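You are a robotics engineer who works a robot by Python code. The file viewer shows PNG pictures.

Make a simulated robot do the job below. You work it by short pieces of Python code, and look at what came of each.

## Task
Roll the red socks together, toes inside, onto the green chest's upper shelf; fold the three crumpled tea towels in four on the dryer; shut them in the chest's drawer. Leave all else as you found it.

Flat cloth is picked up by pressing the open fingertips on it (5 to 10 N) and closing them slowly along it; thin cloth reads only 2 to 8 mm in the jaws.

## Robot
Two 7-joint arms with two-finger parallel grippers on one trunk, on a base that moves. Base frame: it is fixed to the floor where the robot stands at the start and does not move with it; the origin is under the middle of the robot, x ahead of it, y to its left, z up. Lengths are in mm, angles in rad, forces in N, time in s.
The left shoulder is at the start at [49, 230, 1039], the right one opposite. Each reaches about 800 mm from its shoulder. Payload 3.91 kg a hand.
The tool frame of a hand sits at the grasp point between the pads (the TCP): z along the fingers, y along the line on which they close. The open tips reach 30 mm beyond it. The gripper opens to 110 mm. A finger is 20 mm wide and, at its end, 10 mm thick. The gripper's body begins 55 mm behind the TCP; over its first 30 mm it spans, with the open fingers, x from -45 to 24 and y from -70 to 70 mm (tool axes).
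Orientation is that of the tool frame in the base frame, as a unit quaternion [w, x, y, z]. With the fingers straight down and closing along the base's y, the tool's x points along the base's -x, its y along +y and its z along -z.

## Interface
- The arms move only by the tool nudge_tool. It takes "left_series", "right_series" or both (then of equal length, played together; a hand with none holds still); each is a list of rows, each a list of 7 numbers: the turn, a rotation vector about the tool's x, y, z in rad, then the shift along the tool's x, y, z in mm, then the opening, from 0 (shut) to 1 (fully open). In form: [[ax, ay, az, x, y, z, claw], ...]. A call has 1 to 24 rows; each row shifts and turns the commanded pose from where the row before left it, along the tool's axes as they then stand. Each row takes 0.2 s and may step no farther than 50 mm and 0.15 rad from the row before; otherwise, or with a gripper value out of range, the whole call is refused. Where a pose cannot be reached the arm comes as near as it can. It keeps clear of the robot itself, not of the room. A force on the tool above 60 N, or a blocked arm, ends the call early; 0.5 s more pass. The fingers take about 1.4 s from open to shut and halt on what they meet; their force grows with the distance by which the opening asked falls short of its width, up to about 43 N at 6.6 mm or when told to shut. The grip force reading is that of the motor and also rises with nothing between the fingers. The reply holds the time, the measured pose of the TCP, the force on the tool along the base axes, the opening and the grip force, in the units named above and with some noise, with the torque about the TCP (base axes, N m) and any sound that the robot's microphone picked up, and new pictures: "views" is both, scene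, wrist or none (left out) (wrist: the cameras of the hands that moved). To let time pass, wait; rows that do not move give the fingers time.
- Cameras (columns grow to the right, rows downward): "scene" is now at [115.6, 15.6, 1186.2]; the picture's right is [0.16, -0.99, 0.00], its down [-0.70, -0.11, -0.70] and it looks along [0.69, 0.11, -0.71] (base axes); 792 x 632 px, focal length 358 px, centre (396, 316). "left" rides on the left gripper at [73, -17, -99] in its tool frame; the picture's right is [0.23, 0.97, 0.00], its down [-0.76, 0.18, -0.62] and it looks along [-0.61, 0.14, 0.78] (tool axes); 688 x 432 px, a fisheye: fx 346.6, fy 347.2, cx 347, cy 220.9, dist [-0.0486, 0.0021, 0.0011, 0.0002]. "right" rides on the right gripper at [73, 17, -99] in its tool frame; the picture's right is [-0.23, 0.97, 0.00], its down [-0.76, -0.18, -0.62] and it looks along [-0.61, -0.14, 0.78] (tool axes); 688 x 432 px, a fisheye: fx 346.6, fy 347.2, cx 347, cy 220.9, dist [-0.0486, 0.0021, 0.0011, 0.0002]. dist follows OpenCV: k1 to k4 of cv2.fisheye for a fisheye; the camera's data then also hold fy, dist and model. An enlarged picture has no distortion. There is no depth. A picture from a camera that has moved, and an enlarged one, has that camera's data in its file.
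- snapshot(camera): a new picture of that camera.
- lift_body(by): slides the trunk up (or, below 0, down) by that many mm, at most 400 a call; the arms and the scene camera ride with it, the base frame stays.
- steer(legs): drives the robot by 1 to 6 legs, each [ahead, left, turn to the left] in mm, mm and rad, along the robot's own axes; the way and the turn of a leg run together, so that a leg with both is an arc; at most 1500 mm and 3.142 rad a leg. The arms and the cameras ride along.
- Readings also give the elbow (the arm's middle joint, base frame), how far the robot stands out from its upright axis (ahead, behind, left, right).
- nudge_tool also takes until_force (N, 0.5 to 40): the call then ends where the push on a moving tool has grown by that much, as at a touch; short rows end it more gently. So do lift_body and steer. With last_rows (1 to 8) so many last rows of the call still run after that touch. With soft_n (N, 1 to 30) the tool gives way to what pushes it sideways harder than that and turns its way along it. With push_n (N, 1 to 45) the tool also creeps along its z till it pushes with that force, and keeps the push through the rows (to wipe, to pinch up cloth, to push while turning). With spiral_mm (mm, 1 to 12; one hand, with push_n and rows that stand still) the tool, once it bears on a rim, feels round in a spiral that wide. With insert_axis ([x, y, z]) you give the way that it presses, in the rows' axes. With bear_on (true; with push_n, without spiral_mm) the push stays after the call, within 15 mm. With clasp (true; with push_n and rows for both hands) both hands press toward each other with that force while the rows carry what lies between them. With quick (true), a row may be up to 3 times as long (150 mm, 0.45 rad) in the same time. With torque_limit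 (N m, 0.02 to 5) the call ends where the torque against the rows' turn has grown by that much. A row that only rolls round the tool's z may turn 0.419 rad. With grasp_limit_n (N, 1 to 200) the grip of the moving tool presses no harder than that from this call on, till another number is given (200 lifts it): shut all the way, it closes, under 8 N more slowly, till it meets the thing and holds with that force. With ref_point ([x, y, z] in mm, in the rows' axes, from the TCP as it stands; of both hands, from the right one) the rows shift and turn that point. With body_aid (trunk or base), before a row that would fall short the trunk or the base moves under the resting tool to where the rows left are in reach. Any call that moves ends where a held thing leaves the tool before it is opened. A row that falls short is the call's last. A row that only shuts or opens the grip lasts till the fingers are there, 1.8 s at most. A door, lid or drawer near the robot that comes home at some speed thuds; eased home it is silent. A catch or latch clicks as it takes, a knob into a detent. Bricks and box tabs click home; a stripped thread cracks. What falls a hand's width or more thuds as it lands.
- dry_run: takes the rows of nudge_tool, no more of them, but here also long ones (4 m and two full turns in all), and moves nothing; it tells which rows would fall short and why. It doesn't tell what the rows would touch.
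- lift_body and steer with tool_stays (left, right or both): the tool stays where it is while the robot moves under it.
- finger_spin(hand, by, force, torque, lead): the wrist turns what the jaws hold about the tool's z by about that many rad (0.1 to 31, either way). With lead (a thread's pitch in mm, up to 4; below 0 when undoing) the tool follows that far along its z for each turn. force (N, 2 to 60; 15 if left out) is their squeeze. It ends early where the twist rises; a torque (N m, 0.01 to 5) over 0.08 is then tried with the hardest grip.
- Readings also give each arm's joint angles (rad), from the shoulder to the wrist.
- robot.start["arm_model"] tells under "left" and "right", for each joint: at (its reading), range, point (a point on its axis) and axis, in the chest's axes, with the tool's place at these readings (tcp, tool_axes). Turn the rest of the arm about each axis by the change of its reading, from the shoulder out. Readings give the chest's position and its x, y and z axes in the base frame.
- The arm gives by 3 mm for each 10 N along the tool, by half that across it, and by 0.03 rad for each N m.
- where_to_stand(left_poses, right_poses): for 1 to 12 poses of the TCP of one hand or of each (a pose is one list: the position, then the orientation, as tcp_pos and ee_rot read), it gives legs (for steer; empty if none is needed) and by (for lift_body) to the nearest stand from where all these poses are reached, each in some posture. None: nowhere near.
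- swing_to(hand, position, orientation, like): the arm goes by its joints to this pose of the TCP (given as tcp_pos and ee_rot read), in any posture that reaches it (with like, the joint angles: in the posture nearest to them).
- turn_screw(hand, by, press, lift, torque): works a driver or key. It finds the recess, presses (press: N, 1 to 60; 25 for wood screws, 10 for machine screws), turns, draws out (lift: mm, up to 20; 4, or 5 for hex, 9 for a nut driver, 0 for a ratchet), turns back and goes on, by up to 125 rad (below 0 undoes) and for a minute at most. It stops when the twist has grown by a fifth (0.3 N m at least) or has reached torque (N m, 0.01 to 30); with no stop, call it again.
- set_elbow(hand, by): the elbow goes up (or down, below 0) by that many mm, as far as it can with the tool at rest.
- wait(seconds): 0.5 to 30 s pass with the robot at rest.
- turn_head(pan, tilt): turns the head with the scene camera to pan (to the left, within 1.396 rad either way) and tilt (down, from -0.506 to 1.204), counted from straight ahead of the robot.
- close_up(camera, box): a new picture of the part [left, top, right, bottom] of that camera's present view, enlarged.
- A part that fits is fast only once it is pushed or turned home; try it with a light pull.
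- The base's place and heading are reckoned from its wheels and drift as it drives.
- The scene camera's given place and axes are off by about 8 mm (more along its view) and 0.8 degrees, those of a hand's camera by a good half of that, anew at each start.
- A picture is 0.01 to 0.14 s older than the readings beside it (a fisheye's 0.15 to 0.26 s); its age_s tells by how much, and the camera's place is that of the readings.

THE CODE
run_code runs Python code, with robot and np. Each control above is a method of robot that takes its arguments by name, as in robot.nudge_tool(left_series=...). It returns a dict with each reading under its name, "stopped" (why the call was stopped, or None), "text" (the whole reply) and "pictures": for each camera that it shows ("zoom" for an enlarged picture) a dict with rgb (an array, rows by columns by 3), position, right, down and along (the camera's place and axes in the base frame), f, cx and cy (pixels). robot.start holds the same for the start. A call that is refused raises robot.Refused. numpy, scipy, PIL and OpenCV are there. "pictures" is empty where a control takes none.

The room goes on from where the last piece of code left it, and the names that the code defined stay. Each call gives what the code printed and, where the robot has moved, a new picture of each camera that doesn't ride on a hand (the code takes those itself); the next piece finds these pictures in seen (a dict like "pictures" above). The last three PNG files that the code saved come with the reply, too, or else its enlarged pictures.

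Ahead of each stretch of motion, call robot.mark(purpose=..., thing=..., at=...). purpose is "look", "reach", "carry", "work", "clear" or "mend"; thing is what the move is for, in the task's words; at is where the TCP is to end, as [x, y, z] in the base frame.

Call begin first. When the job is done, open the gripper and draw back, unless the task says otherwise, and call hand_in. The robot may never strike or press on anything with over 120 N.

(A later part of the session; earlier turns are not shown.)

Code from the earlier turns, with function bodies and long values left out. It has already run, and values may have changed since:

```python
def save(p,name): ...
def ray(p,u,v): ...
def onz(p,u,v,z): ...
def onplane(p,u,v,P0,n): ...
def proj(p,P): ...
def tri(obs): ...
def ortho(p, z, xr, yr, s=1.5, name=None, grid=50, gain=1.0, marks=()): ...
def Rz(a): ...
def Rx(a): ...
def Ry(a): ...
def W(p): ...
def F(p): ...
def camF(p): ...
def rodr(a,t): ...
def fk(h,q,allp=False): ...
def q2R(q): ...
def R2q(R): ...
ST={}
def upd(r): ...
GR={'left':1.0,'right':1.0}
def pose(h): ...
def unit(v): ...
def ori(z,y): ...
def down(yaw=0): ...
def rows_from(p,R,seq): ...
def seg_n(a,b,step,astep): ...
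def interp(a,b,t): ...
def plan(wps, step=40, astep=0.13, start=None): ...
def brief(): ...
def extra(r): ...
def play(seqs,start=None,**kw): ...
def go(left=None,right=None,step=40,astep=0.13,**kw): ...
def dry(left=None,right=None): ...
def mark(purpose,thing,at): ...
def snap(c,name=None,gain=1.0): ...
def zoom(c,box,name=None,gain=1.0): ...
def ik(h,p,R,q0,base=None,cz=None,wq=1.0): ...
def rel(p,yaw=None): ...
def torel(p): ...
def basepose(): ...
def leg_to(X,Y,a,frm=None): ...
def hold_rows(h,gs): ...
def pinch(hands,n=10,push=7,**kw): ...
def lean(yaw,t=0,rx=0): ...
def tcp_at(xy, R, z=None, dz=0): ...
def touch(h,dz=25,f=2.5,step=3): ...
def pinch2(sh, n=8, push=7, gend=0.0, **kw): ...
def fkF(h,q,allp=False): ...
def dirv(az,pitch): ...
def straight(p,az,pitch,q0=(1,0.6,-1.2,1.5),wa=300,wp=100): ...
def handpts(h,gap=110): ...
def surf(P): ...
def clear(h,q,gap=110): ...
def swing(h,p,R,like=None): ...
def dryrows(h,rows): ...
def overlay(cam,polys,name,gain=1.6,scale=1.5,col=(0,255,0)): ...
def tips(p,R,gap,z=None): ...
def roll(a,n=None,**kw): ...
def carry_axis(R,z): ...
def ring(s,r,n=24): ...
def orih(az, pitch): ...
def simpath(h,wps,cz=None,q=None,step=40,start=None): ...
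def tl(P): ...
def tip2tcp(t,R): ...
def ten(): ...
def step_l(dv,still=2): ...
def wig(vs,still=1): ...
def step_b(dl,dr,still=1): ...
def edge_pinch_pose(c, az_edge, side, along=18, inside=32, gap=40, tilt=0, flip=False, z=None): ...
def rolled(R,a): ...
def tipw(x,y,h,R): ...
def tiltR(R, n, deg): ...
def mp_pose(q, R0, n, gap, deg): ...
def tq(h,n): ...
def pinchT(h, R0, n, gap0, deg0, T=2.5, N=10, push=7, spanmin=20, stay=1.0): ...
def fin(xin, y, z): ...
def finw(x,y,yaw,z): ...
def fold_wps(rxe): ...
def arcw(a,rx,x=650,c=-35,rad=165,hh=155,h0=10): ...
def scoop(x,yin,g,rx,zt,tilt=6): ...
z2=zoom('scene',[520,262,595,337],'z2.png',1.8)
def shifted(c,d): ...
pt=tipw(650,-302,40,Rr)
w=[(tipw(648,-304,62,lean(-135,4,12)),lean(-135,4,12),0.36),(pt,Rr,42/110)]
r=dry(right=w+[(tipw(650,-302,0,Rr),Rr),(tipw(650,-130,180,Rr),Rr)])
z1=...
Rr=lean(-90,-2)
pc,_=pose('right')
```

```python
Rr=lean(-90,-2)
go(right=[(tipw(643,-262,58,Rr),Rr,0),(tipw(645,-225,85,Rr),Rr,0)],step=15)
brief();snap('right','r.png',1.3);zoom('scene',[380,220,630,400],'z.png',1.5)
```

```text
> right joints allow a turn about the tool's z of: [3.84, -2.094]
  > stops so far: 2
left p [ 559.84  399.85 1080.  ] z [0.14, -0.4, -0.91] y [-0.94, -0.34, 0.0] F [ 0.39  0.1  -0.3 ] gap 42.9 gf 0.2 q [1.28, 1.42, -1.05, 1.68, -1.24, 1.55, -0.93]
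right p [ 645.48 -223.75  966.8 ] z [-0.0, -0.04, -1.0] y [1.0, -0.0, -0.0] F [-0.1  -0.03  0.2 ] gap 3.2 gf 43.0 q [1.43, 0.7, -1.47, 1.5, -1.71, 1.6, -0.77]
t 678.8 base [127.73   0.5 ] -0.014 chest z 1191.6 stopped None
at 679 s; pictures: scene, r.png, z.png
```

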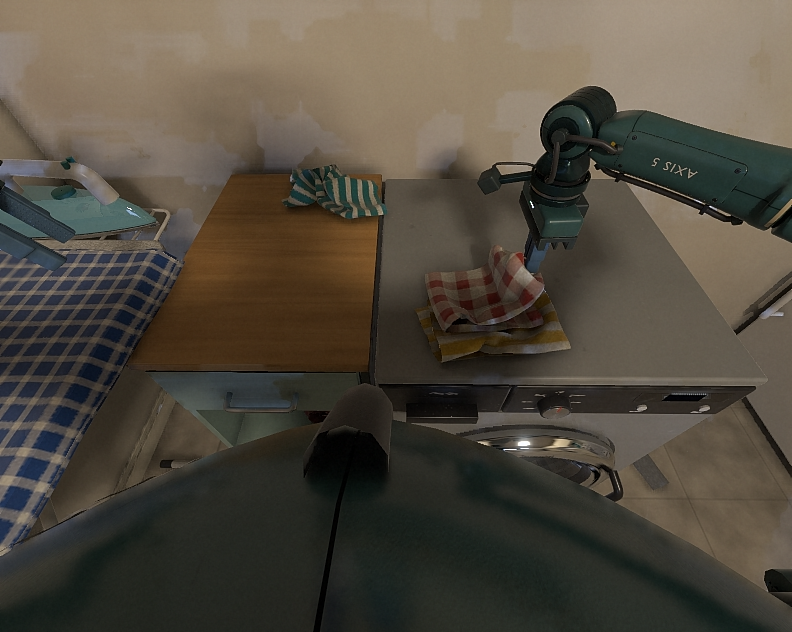

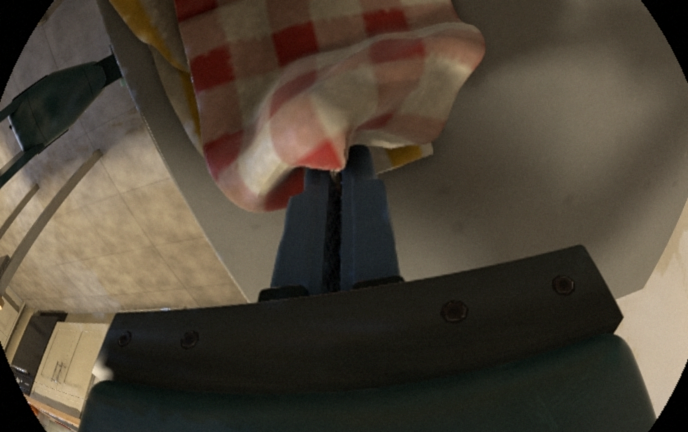

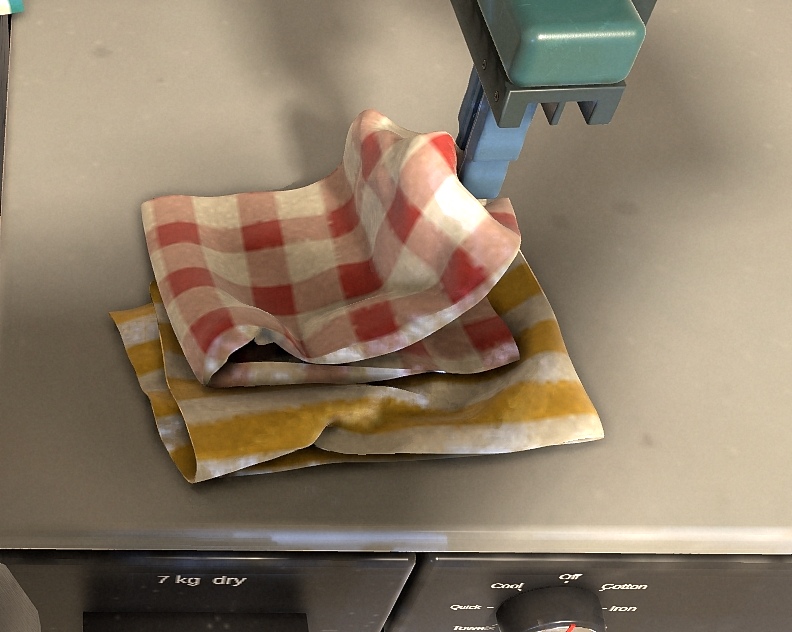

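```python
Ra=lean(-90,-14);Rb=lean(-90,-25)
w=[(tipw(646,-170,150,Ra),Ra,0),(tipw(646,-120,185,Rb),Rb,0),(tipw(646,-85,192,Rb),Rb,0)]
r=dry(right=w)
if r['text'].startswith('every'):
    go(right=w,step=25)
brief();snap('right','r.png',1.3);zoom('scene',[380,170,630,400],'z.png',1.5)
```

```text
every row is in reach
  > right joints allow a turn about the tool's z of: [3.665, -2.443]
  > stops so far: 2
left p [ 559.94  399.88 1079.9 ] z [0.14, -0.39, -0.91] y [-0.94, -0.34, 0.0] F [ 0.37 -0.21  0.  ] gap 42.9 gf 0.0 q [1.28, 1.42, -1.05, 1.68, -1.24, 1.55, -0.93]
right p [ 645.75  -72.62 1072.7 ] z [0.01, -0.43, -0.91] y [1.0, 0.01, 0.0] F [-1.14  0.   -0.1 ] gap 3.2 gf 42.8 q [1.86, 0.08, -1.85, 1.18, -1.44, 1.82, -0.56]
t 681.2 base [127.73   0.5 ] -0.014 chest z 1191.6 stopped None
at 682 s; pictures: scene, r.png, z.png
```

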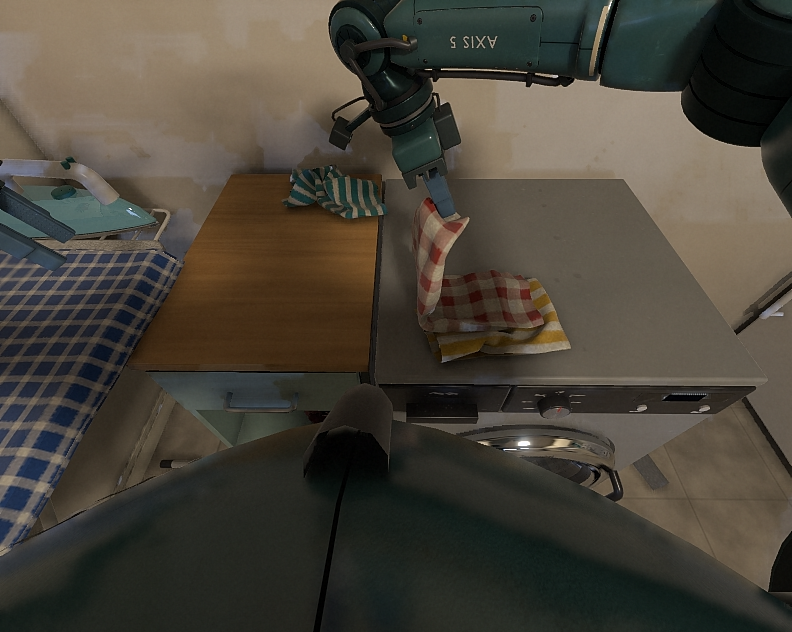

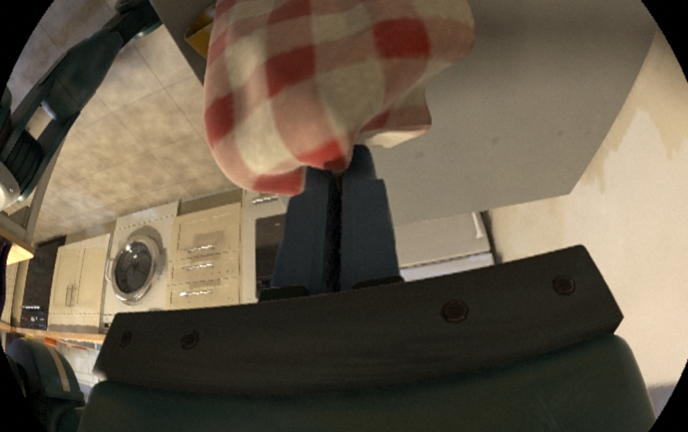

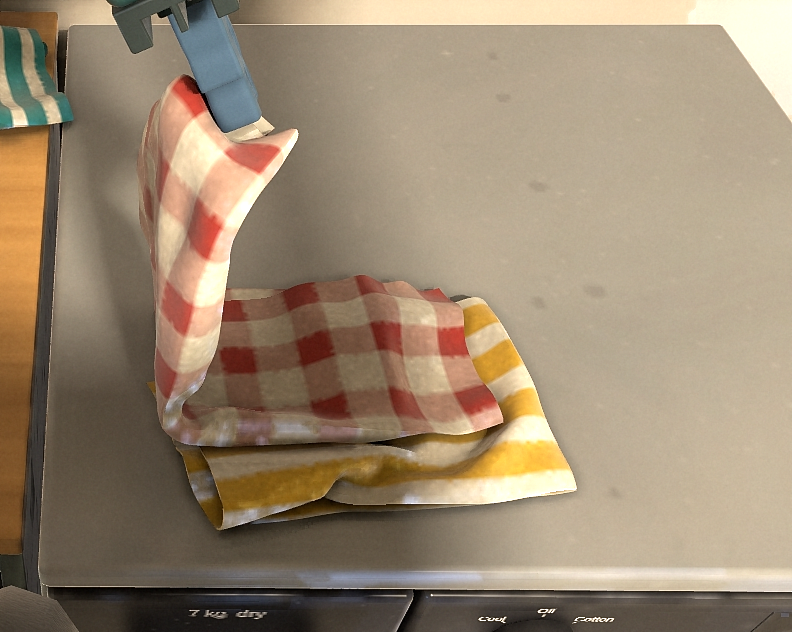

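```python
Ra=lean(-90,-18);Rb=lean(-90,-8);Rc=lean(-90,4);Rd=lean(-90,10)
w=[(tipw(646,-48,178,Ra),Ra,0),(tipw(646,-42,155,Ra),Ra,0),(tipw(646,-100,150,Rb),Rb,0),(tipw(646,-165,120,Rc),Rc,0),(tipw(646,-215,70,Rd),Rd,0),(tipw(646,-243,30,Rd),Rd,0)]
r=dry(right=w)
if r['text'].startswith('every'):
    mark('mend','red tea towel',w[-1][0])
    go(right=w,step=22)
brief();snap('right','r.png',1.3);zoom('scene',[380,220,630,400],'z.png',1.5)
```

```text
every row is in reach
  > right joints allow a turn about the tool's z of: [4.014, -1.92]
  > stops so far: 2
left p [ 559.94  399.88 1080.  ] z [0.14, -0.4, -0.91] y [-0.94, -0.34, 0.0] F [ 0.53 -0.06  0.  ] gap 42.9 gf 0.0 q [1.28, 1.42, -1.05, 1.68, -1.24, 1.56, -0.92]
right p [ 644.74 -247.24  909.4 ] z [0.0, 0.18, -0.98] y [1.0, -0.0, 0.0] F [ 0.03 -0.1   0.2 ] gap 3.2 gf 43.1 q [1.5, 0.8, -1.77, 1.46, -1.44, 1.21, -0.96]
t 685.7 base [127.73   0.5 ] -0.014 chest z 1189.8 stopped None
at 686 s; pictures: scene, r.png, z.png
```

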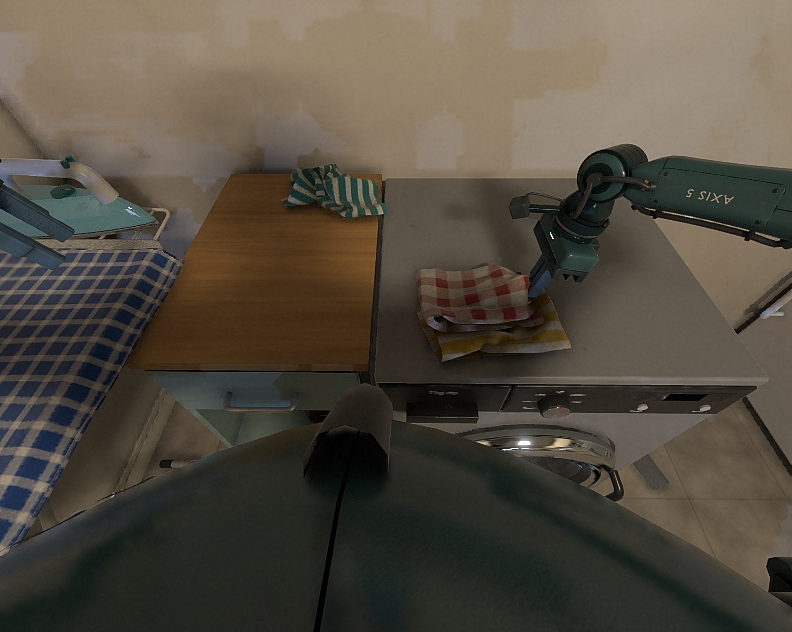

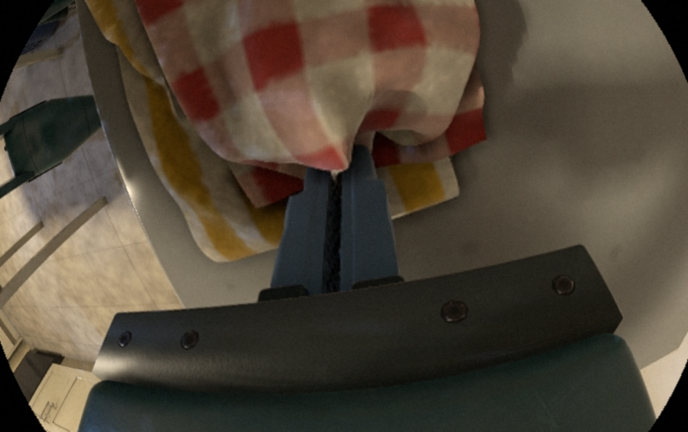

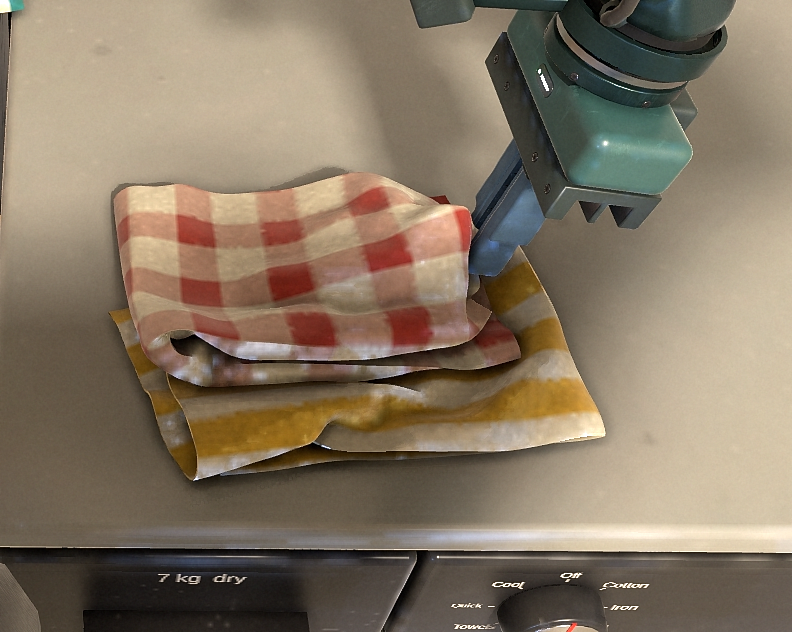

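```python
Rd=lean(-90,6)
go(right=[(tipw(641,-250,19,Rd),Rd,0)],step=12)
mark('clear','red tea towel',tipw(641,-275,90,Rd))
go(right=[(tipw(641,-250,18,Rd),Rd,g) for g in (0.1,0.2,0.3,0.4,0.5,0.56)]+[(tipw(641,-251,30,Rd),Rd,0.58),(tipw(641,-270,80,Rd),Rd,0.55)],step=20)
brief();snap('right','r.png',1.3);zoom('scene',[380,220,630,400],'z.png',1.5)
```

```text
> right joints allow a turn about the tool's z of: [3.84, -2.094]
  > stops so far: 2
  > right joints allow a turn about the tool's z of: [4.014, -1.92]
  > stops so far: 2
left p [ 559.91  399.97 1079.9 ] z [0.14, -0.4, -0.91] y [-0.94, -0.34, 0.0] F [ 0.46 -0.19  0.2 ] gap 42.9 gf 0.0 q [1.28, 1.42, -1.05, 1.68, -1.24, 1.56, -0.92]
right p [ 640.44 -273.66  962.4 ] z [-0.0, 0.11, -0.99] y [1.0, 0.0, -0.0] F [ 0.1   0.03 -0.2 ] gap 62.1 gf 0.0 q [1.61, 0.86, -1.75, 1.51, -1.44, 1.36, -0.96]
t 689.7 base [127.73   0.5 ] -0.014 chest z 1189.8 stopped None
at 690 s; pictures: scene, r.png, z.png
```

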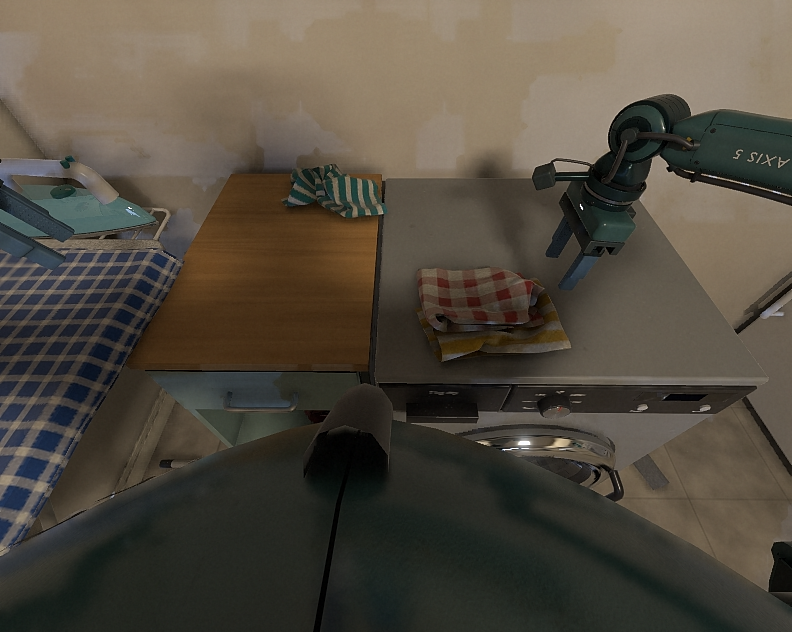

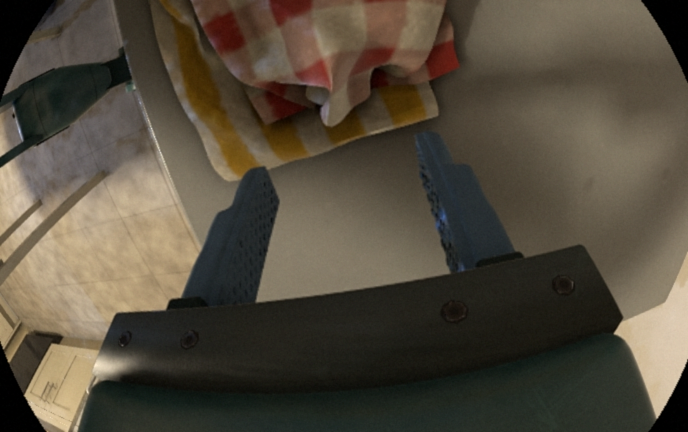

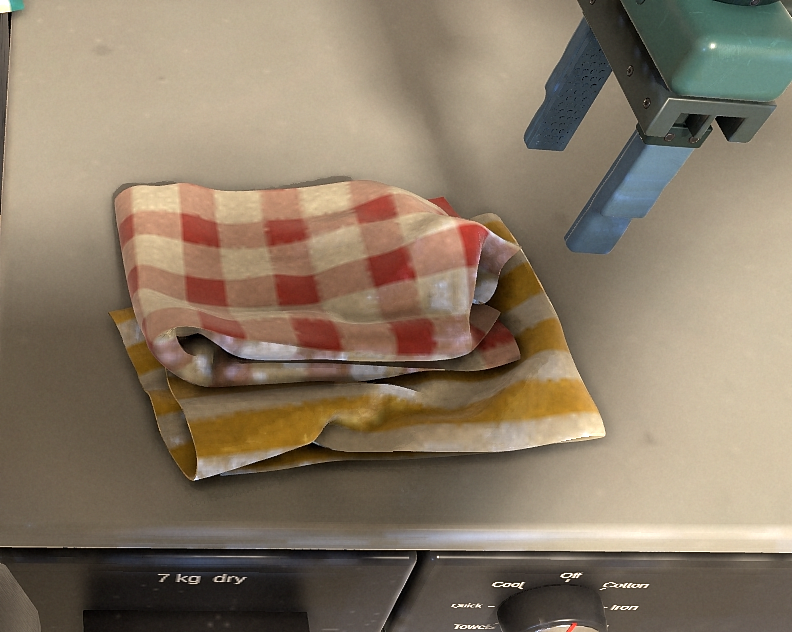

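```python
z1=zoom('right',[230,0,470,170],'z.png',1.8);z2=zoom('scene',[490,258,570,338],'z2.png',1.8)
cr=snap('right');ortho(cr,868,(540,760),(-330,-130),3.5,'o.png',gain=1.6)
```

```text
at 690 s; pictures: z.png, z2.png, o.png
```

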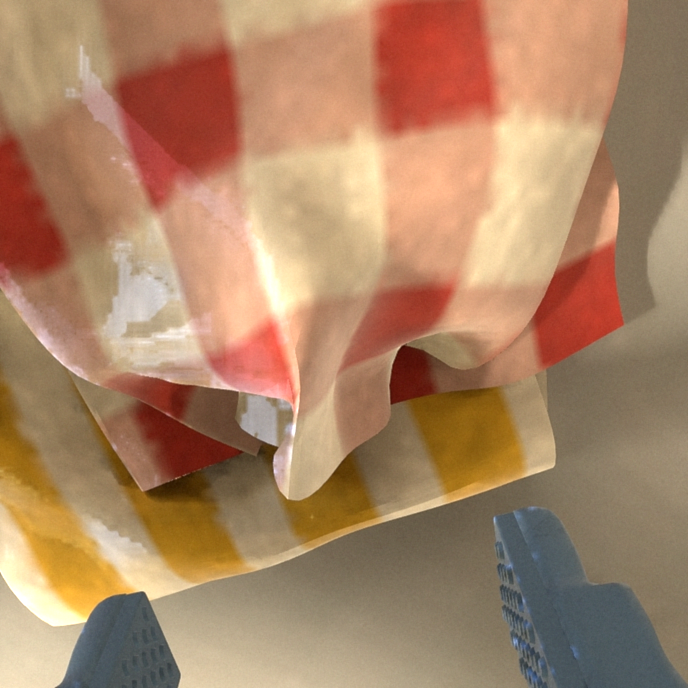

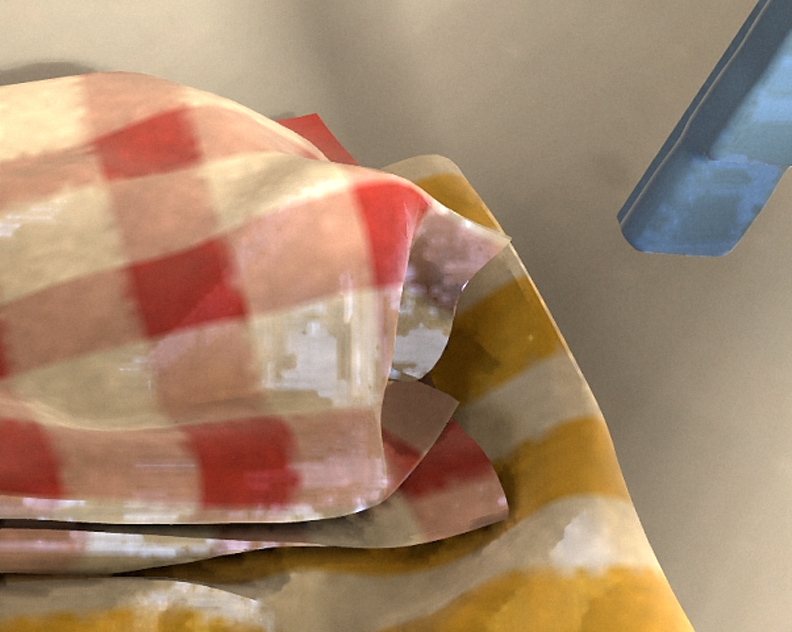

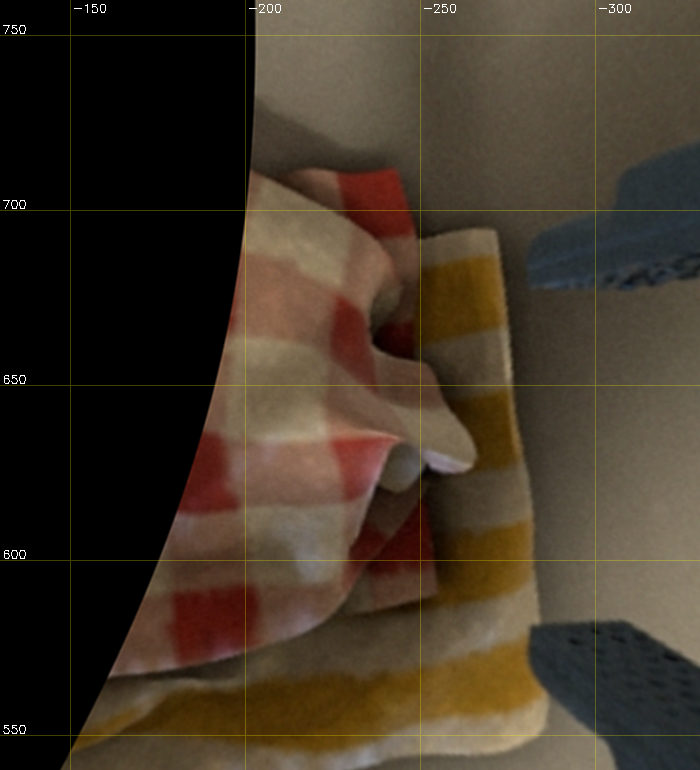

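```python
Rd=lean(-90,3)
mark('mend','red tea towel',tipw(638,-246,10,Rd))
go(right=[(tipw(638,-252,52,Rd),Rd,0.3),(tipw(638,-248,36,Rd),Rd,0.19),(tipw(638,-246,20,Rd),Rd,0.19)],step=14)
touch('right',dz=18,f=1.8,step=2)
snap('right','r0.png',1.3)
gs=list(np.linspace(0.19,0.7,9)[1:])
r=upd(robot.nudge_tool(right_series=hold_rows('right',gs),push_n=2));GR['right']=0.7
p,R=pose('right');print(p)
go(right=[(p+[0,-3,18],None,0.72),(p+[0,-20,70],None,0.6)],step=20)
brief();snap('right','r.png',1.3);zoom('scene',[380,220,630,400],'z.png',1.5)
```

```text
> right joints allow a turn about the tool's z of: [3.84, -2.094]
  > stops so far: 2
  > right joints allow a turn about the tool's z of: [3.84, -2.094]
  > stops so far: 2
  > stopped in row 9 (right hand): the force on the tool changed by as much as was asked; the commanded pose now lies on the row's line, as far along as the tool got
STOPPED stopped in row 9 (right hand): the force on the tool changed by as much as was asked; the commanded pose now lies on the row's line, as far along as the tool got
touch right [ 638.29 -247.52  887.8 ] [ 0.28 -0.65  2.  ]
[ 638.2  -247.55  887.2 ]
  > right joints allow a turn about the tool's z of: [3.84, -2.094]
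  > stops so far: 2
left p [ 559.81  399.95 1080.  ] z [0.14, -0.4, -0.91] y [-0.94, -0.34, 0.0] F [0.7  0.08 0.2 ] gap 42.9 gf 0.1 q [1.28, 1.42, -1.05, 1.68, -1.24, 1.56, -0.93]
right p [ 637.64 -267.47  957.2 ] z [-0.0, 0.05, -1.0] y [1.0, 0.0, -0.0] F [-0.05  0.19  0.  ] gap 66.4 gf 0.1 q [1.61, 0.83, -1.77, 1.53, -1.5, 1.37, -0.89]
t 701.9 base [127.73   0.5 ] -0.014 chest z 1191.0 stopped None
at 702 s; pictures: scene, r0.png, r.png, z.png
```

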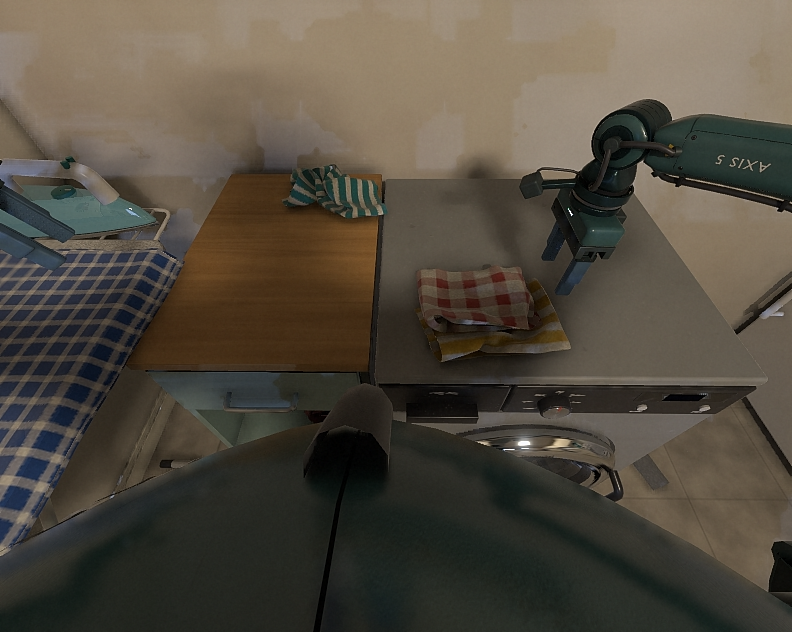

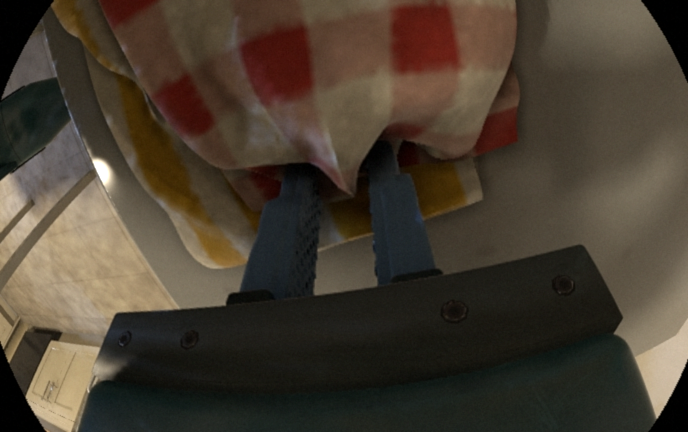

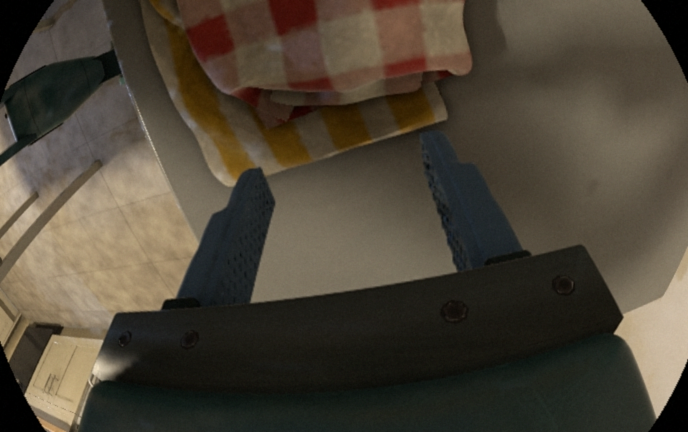

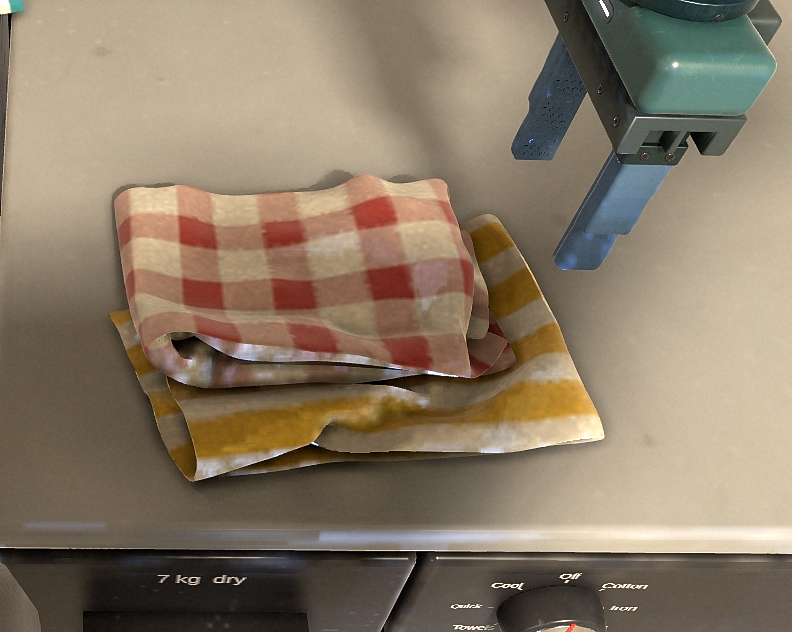

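```python
z1=zoom('right',[230,0,480,150],'z.png',1.8)
zt=zoom('scene',[270,150,400,235],'z2.png',1.8)
cs=snap('scene');ortho(cs,860,(480,1080),(-600,440),1.0,'o.png',gain=1.6)
```

```text
at 702 s; pictures: z.png, z2.png, o.png
```

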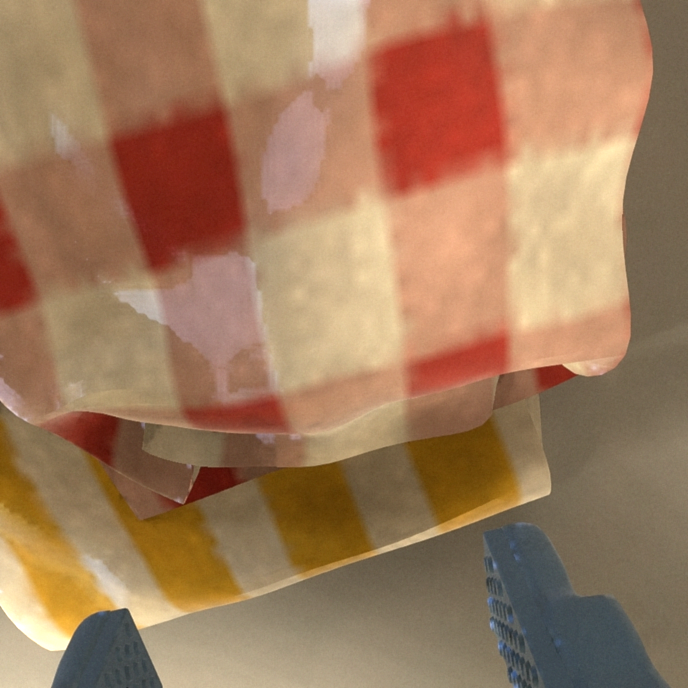

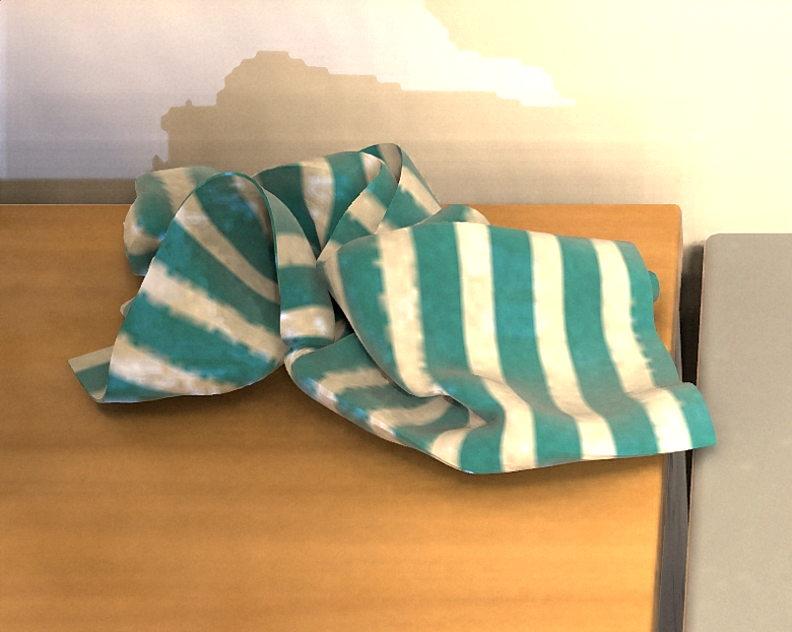

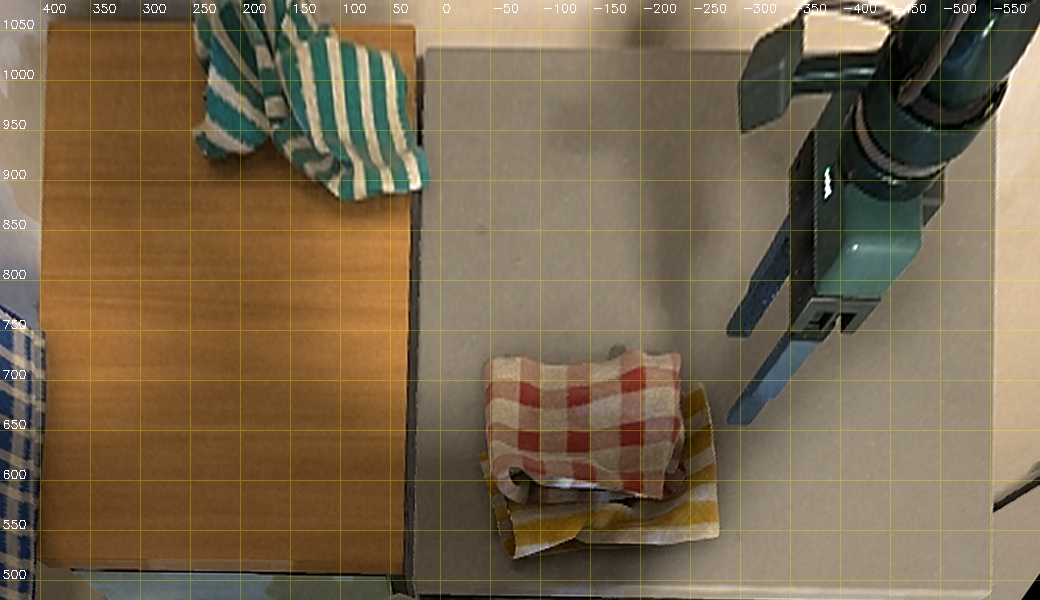

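```python
Rs=lean(-90,0)
def slidepath(P0,P1,P2,P3,y0,y1,z,N=18,rot_end=0.8):
    out=[]
    for t in np.linspace(0,1,N+1)[1:]:
        s=t*t*(3-2*t)*0.5+t*0.5
        P=(1-s)**3*np.array(P0)+3*(1-s)**2*s*np.array(P1)+3*(1-s)*s*s*np.array(P2)+s**3*np.array(P3)
        u=min(1,s/rot_end);out.append((np.array([P[0],P[1],z]),lean(y0+(y1-y0)*u,0)))
    return out
sp=slidepath((638,-170),(700,-260),(700,-440),(632,-462),-90,-180,890,N=20,rot_end=0.8)
r=dry(right=[(tipw(638,-170,30,Rs),Rs)]+sp[3::4])
print([ (x[0][:2].round().tolist()) for x in sp])
if r['text'].startswith('every'):
    mark('reach','folded red and yellow tea towels',tipw(638,-170,10,Rs))
    go(right=[(tipw(638,-200,62,Rs),Rs,0.58),(tipw(638,-172,42,Rs),Rs,0.58),(tipw(638,-170,22,Rs),Rs,0.58)],step=22)
    touch('right',dz=20,f=3,step=2.5)
    snap('right','r.png',1.3);zoom('scene',[380,220,630,400],'z.png',1.5)
```

```text
every row is in reach
[[643.0, -178.0], [649.0, -188.0], [656.0, -201.0], [662.0, -216.0], [668.0, -234.0], [674.0, -253.0], [678.0, -274.0], [681.0, -297.0], [683.0, -319.0], [684.0, -342.0], [683.0, -363.0], [680.0, -383.0], [676.0, -402.0], [671.0, -418.0], [665.0, -431.0], [658.0, -442.0], [651.0, -450.0], [644.0, -456.0], [638.0, -460.0], [632.0, -462.0]]
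  > right joints allow a turn about the tool's z of: [3.665, -2.269]
  > stops so far: 2
  > right joints allow a turn about the tool's z of: [3.665, -2.269]
  > stops so far: 2
  > stopped in row 8 (right hand): the force on the tool changed by as much as was asked; the commanded pose now lies on the row's line, as far along as the tool got
STOPPED stopped in row 8 (right hand): the force on the tool changed by as much as was asked; the commanded pose now lies on the row's line, as far along as the tool got
touch right [ 638.57 -169.8   888.  ] [0.36 0.2  1.6 ]
at 706 s; pictures: scene, r.png, z.png
```

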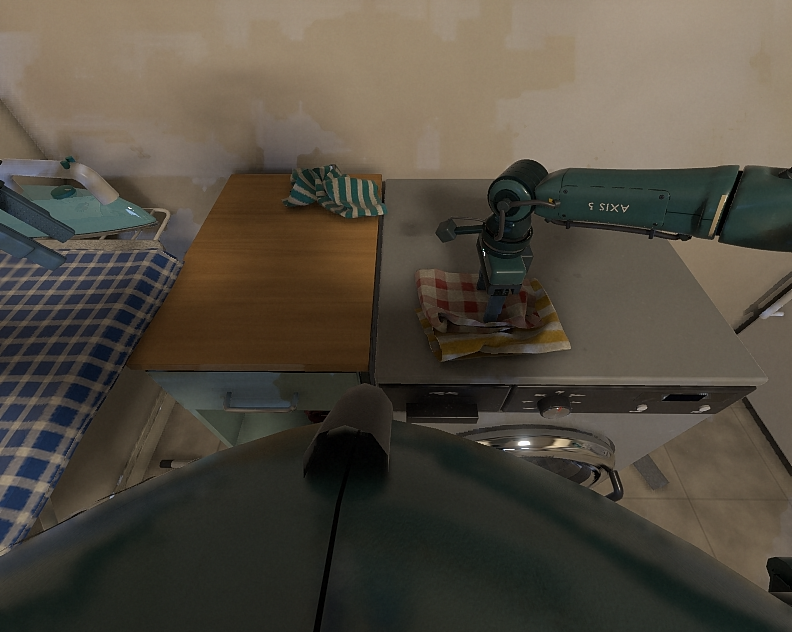

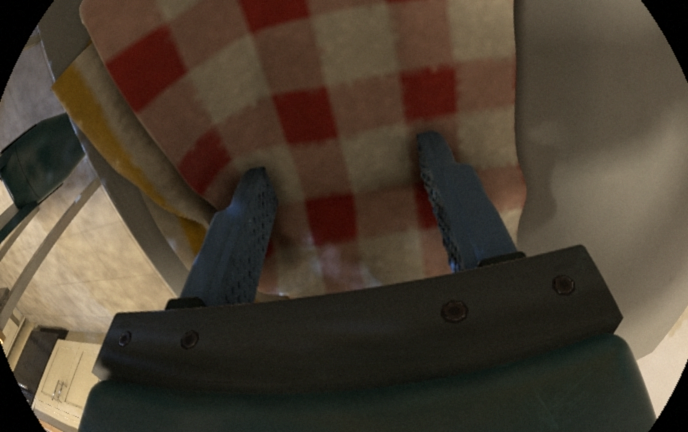

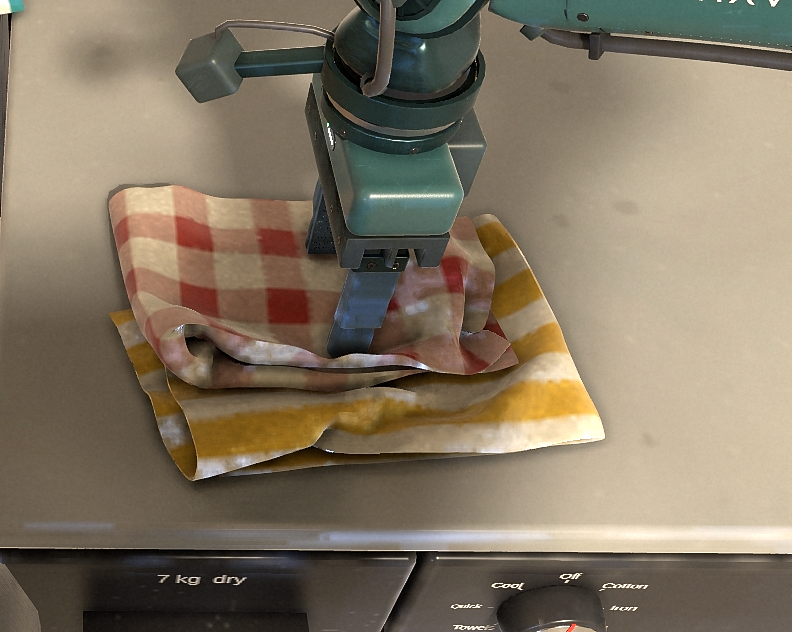

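```python
mark('carry','folded red and yellow tea towels',[632,-462,888])
def slide(h,pts,push=4,lead=1):
    p,R=pose(h);seq=[(np.array([x[0][0],x[0][1],p[2]]),x[1],GR[h]) for x in pts]
    rows=hold_rows(h,[GR[h]]*lead)+rows_from(p,R,seq)
    r=upd(robot.nudge_tool(**{h+'_series':rows},push_n=push));extra(r);return r
slide('right',sp[:9])
brief();snap('right','r.png',1.3);zoom('scene',[420,220,700,400],'z.png',1.5)
```

```text
> right joints allow a turn about the tool's z of: [3.142, -2.618]
  > stops so far: 2
left p [ 559.47  400.06 1080.1 ] z [0.14, -0.4, -0.91] y [-0.94, -0.34, 0.0] F [ 0.32 -0.02  0.  ] gap 42.9 gf 0.1 q [1.28, 1.42, -1.05, 1.68, -1.24, 1.56, -0.93]
right p [ 682.69 -318.86  886.9 ] z [-0.0, 0.01, -1.0] y [0.65, -0.76, -0.01] F [-0.34  1.26  3.7 ] gap 63.2 gf 0.1 q [1.47, 0.73, -1.79, 1.18, -1.52, 1.28, -0.27]
t 708.5 base [127.73   0.5 ] -0.014 chest z 1191.1 stopped None
at 709 s; pictures: scene, r.png, z.png
```

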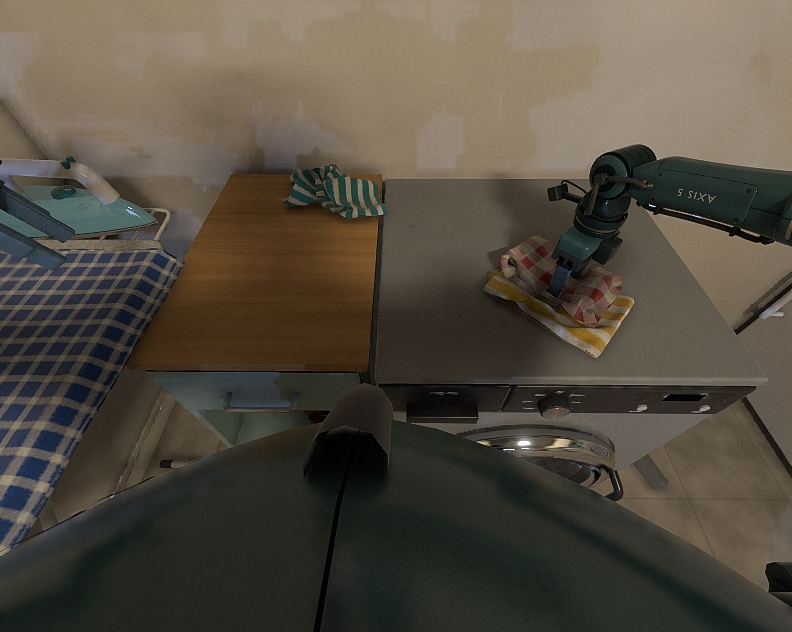

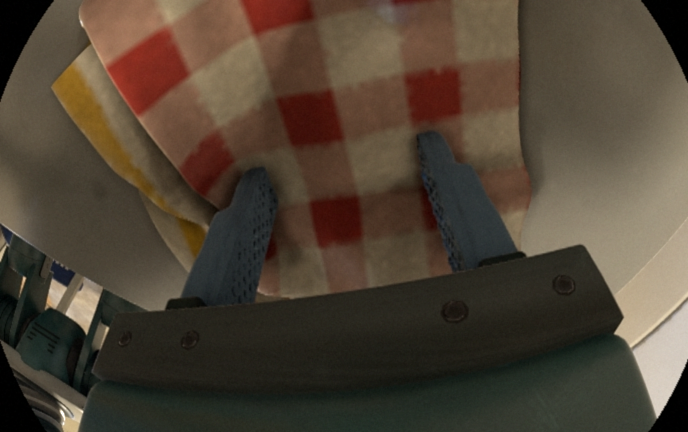

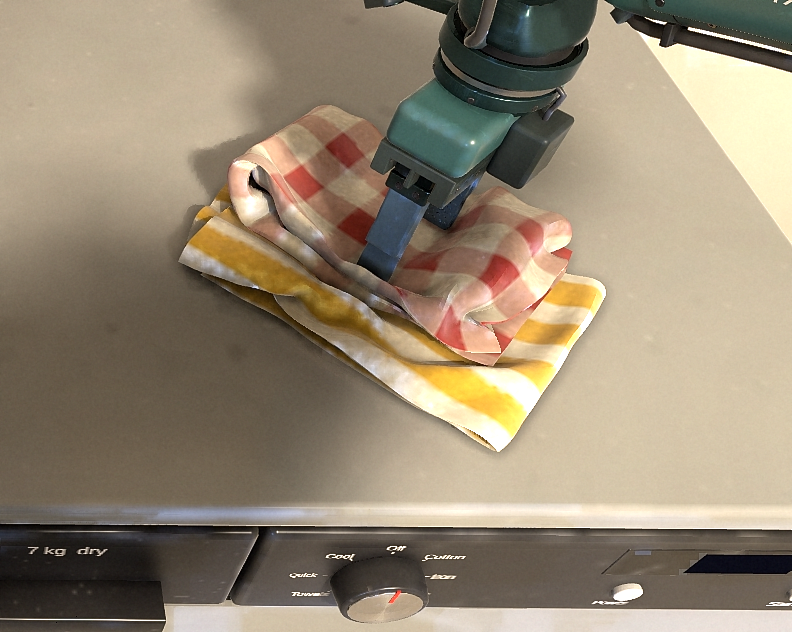

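```python
slide('right',sp[9:],lead=0)
p,R=pose('right')
mark('clear','folded red and yellow tea towels',p+[0,10,90])
go(right=[(p+[0,0,25],None,None),(p+[10,20,90],None,0.45)],step=30)
brief();snap('right','r.png',1.3);zoom('scene',[560,220,792,400],'z.png',1.5)
cs=snap('scene');ortho(cs,860,(480,1080),(-600,440),1.0,'o.png',gain=1.6)
```

```text
> right joints allow a turn about the tool's z of: [2.793, -3.142]
  > stops so far: 2
  > right joints allow a turn about the tool's z of: [2.793, -3.142]
  > stops so far: 2
left p [ 559.84  399.85 1080.1 ] z [0.14, -0.4, -0.91] y [-0.94, -0.34, 0.0] F [ 0.44 -0.09 -0.1 ] gap 42.9 gf 0.0 q [1.28, 1.42, -1.05, 1.68, -1.24, 1.56, -0.93]
right p [ 641.39 -442.06  974.8 ] z [0.01, -0.01, -1.0] y [-0.0, -1.0, 0.01] F [ 0.12 -0.07 -0.2 ] gap 49.6 gf 0.0 q [1.61, 1.04, -1.72, 1.29, -1.53, 1.46, 0.24]
t 712.4 base [127.73   0.5 ] -0.014 chest z 1191.0 stopped None
at 712 s; pictures: scene, r.png, z.png, o.png
```

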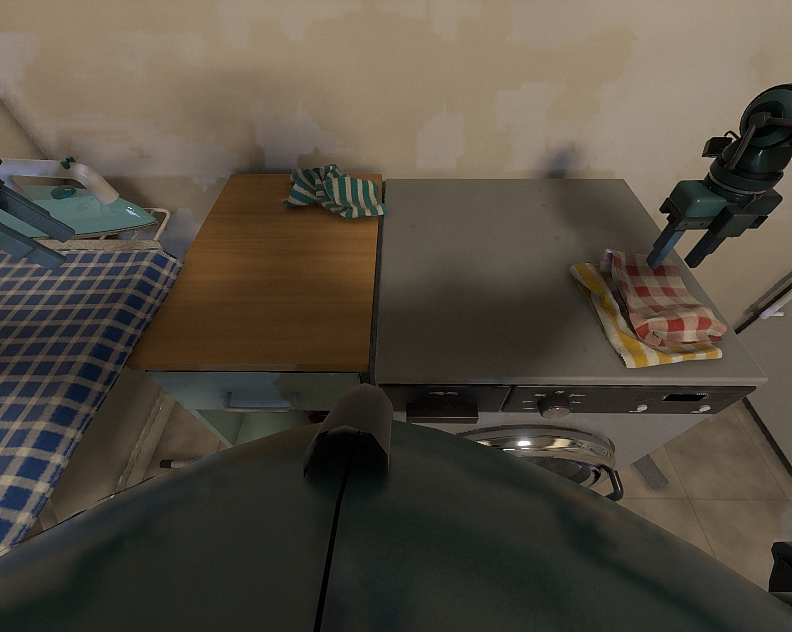

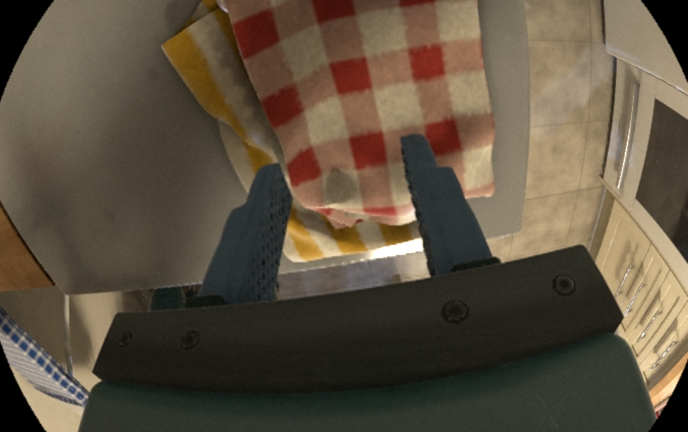

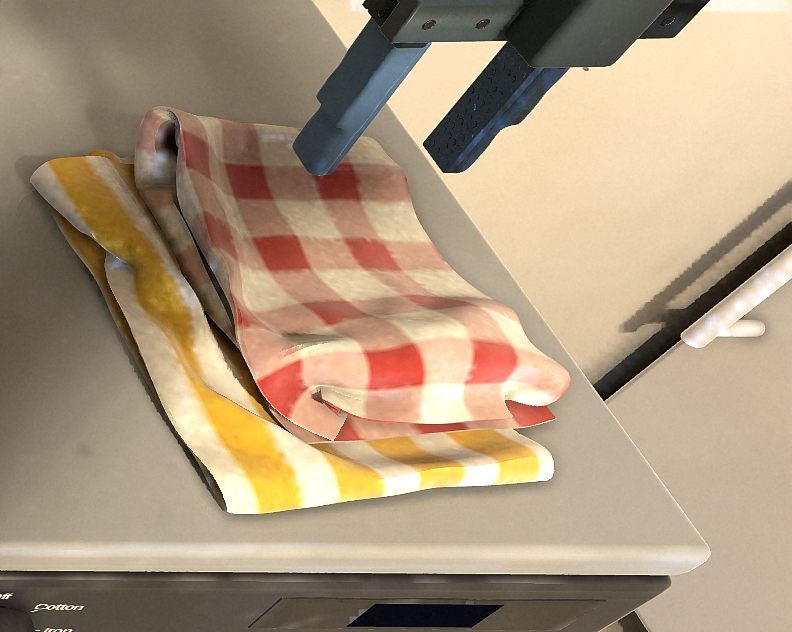

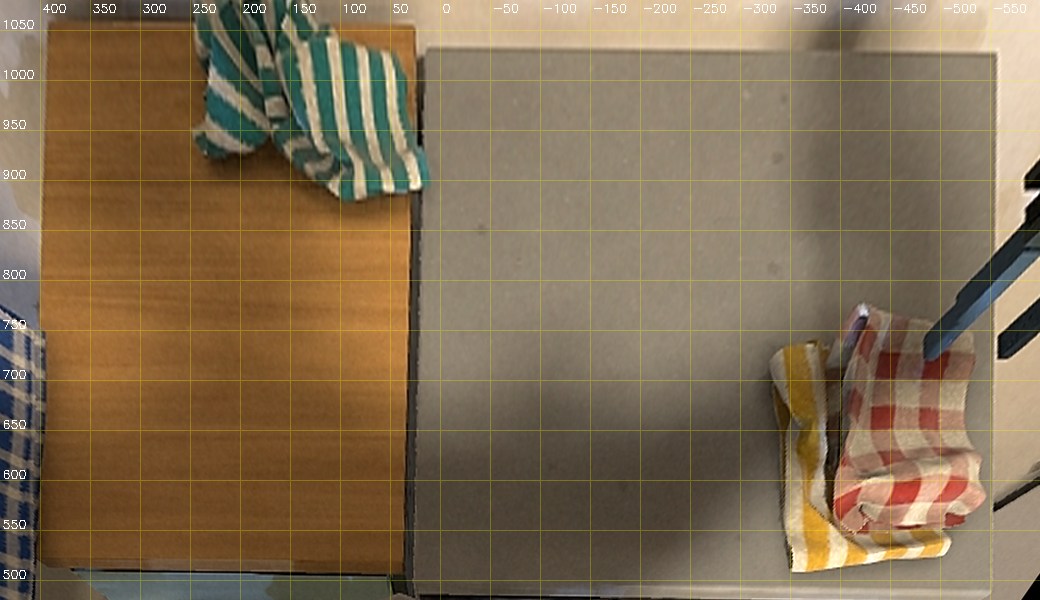

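```python
zoom('scene',[625,295,740,375],'z.png',1.5)
za=zoom('scene',[325,170,395,225],'z2.png',1.7)
zb=zoom('scene',[275,158,345,215],'z3.png',1.7)
```

```text
at 712 s; pictures: z.png, z2.png, z3.png
```

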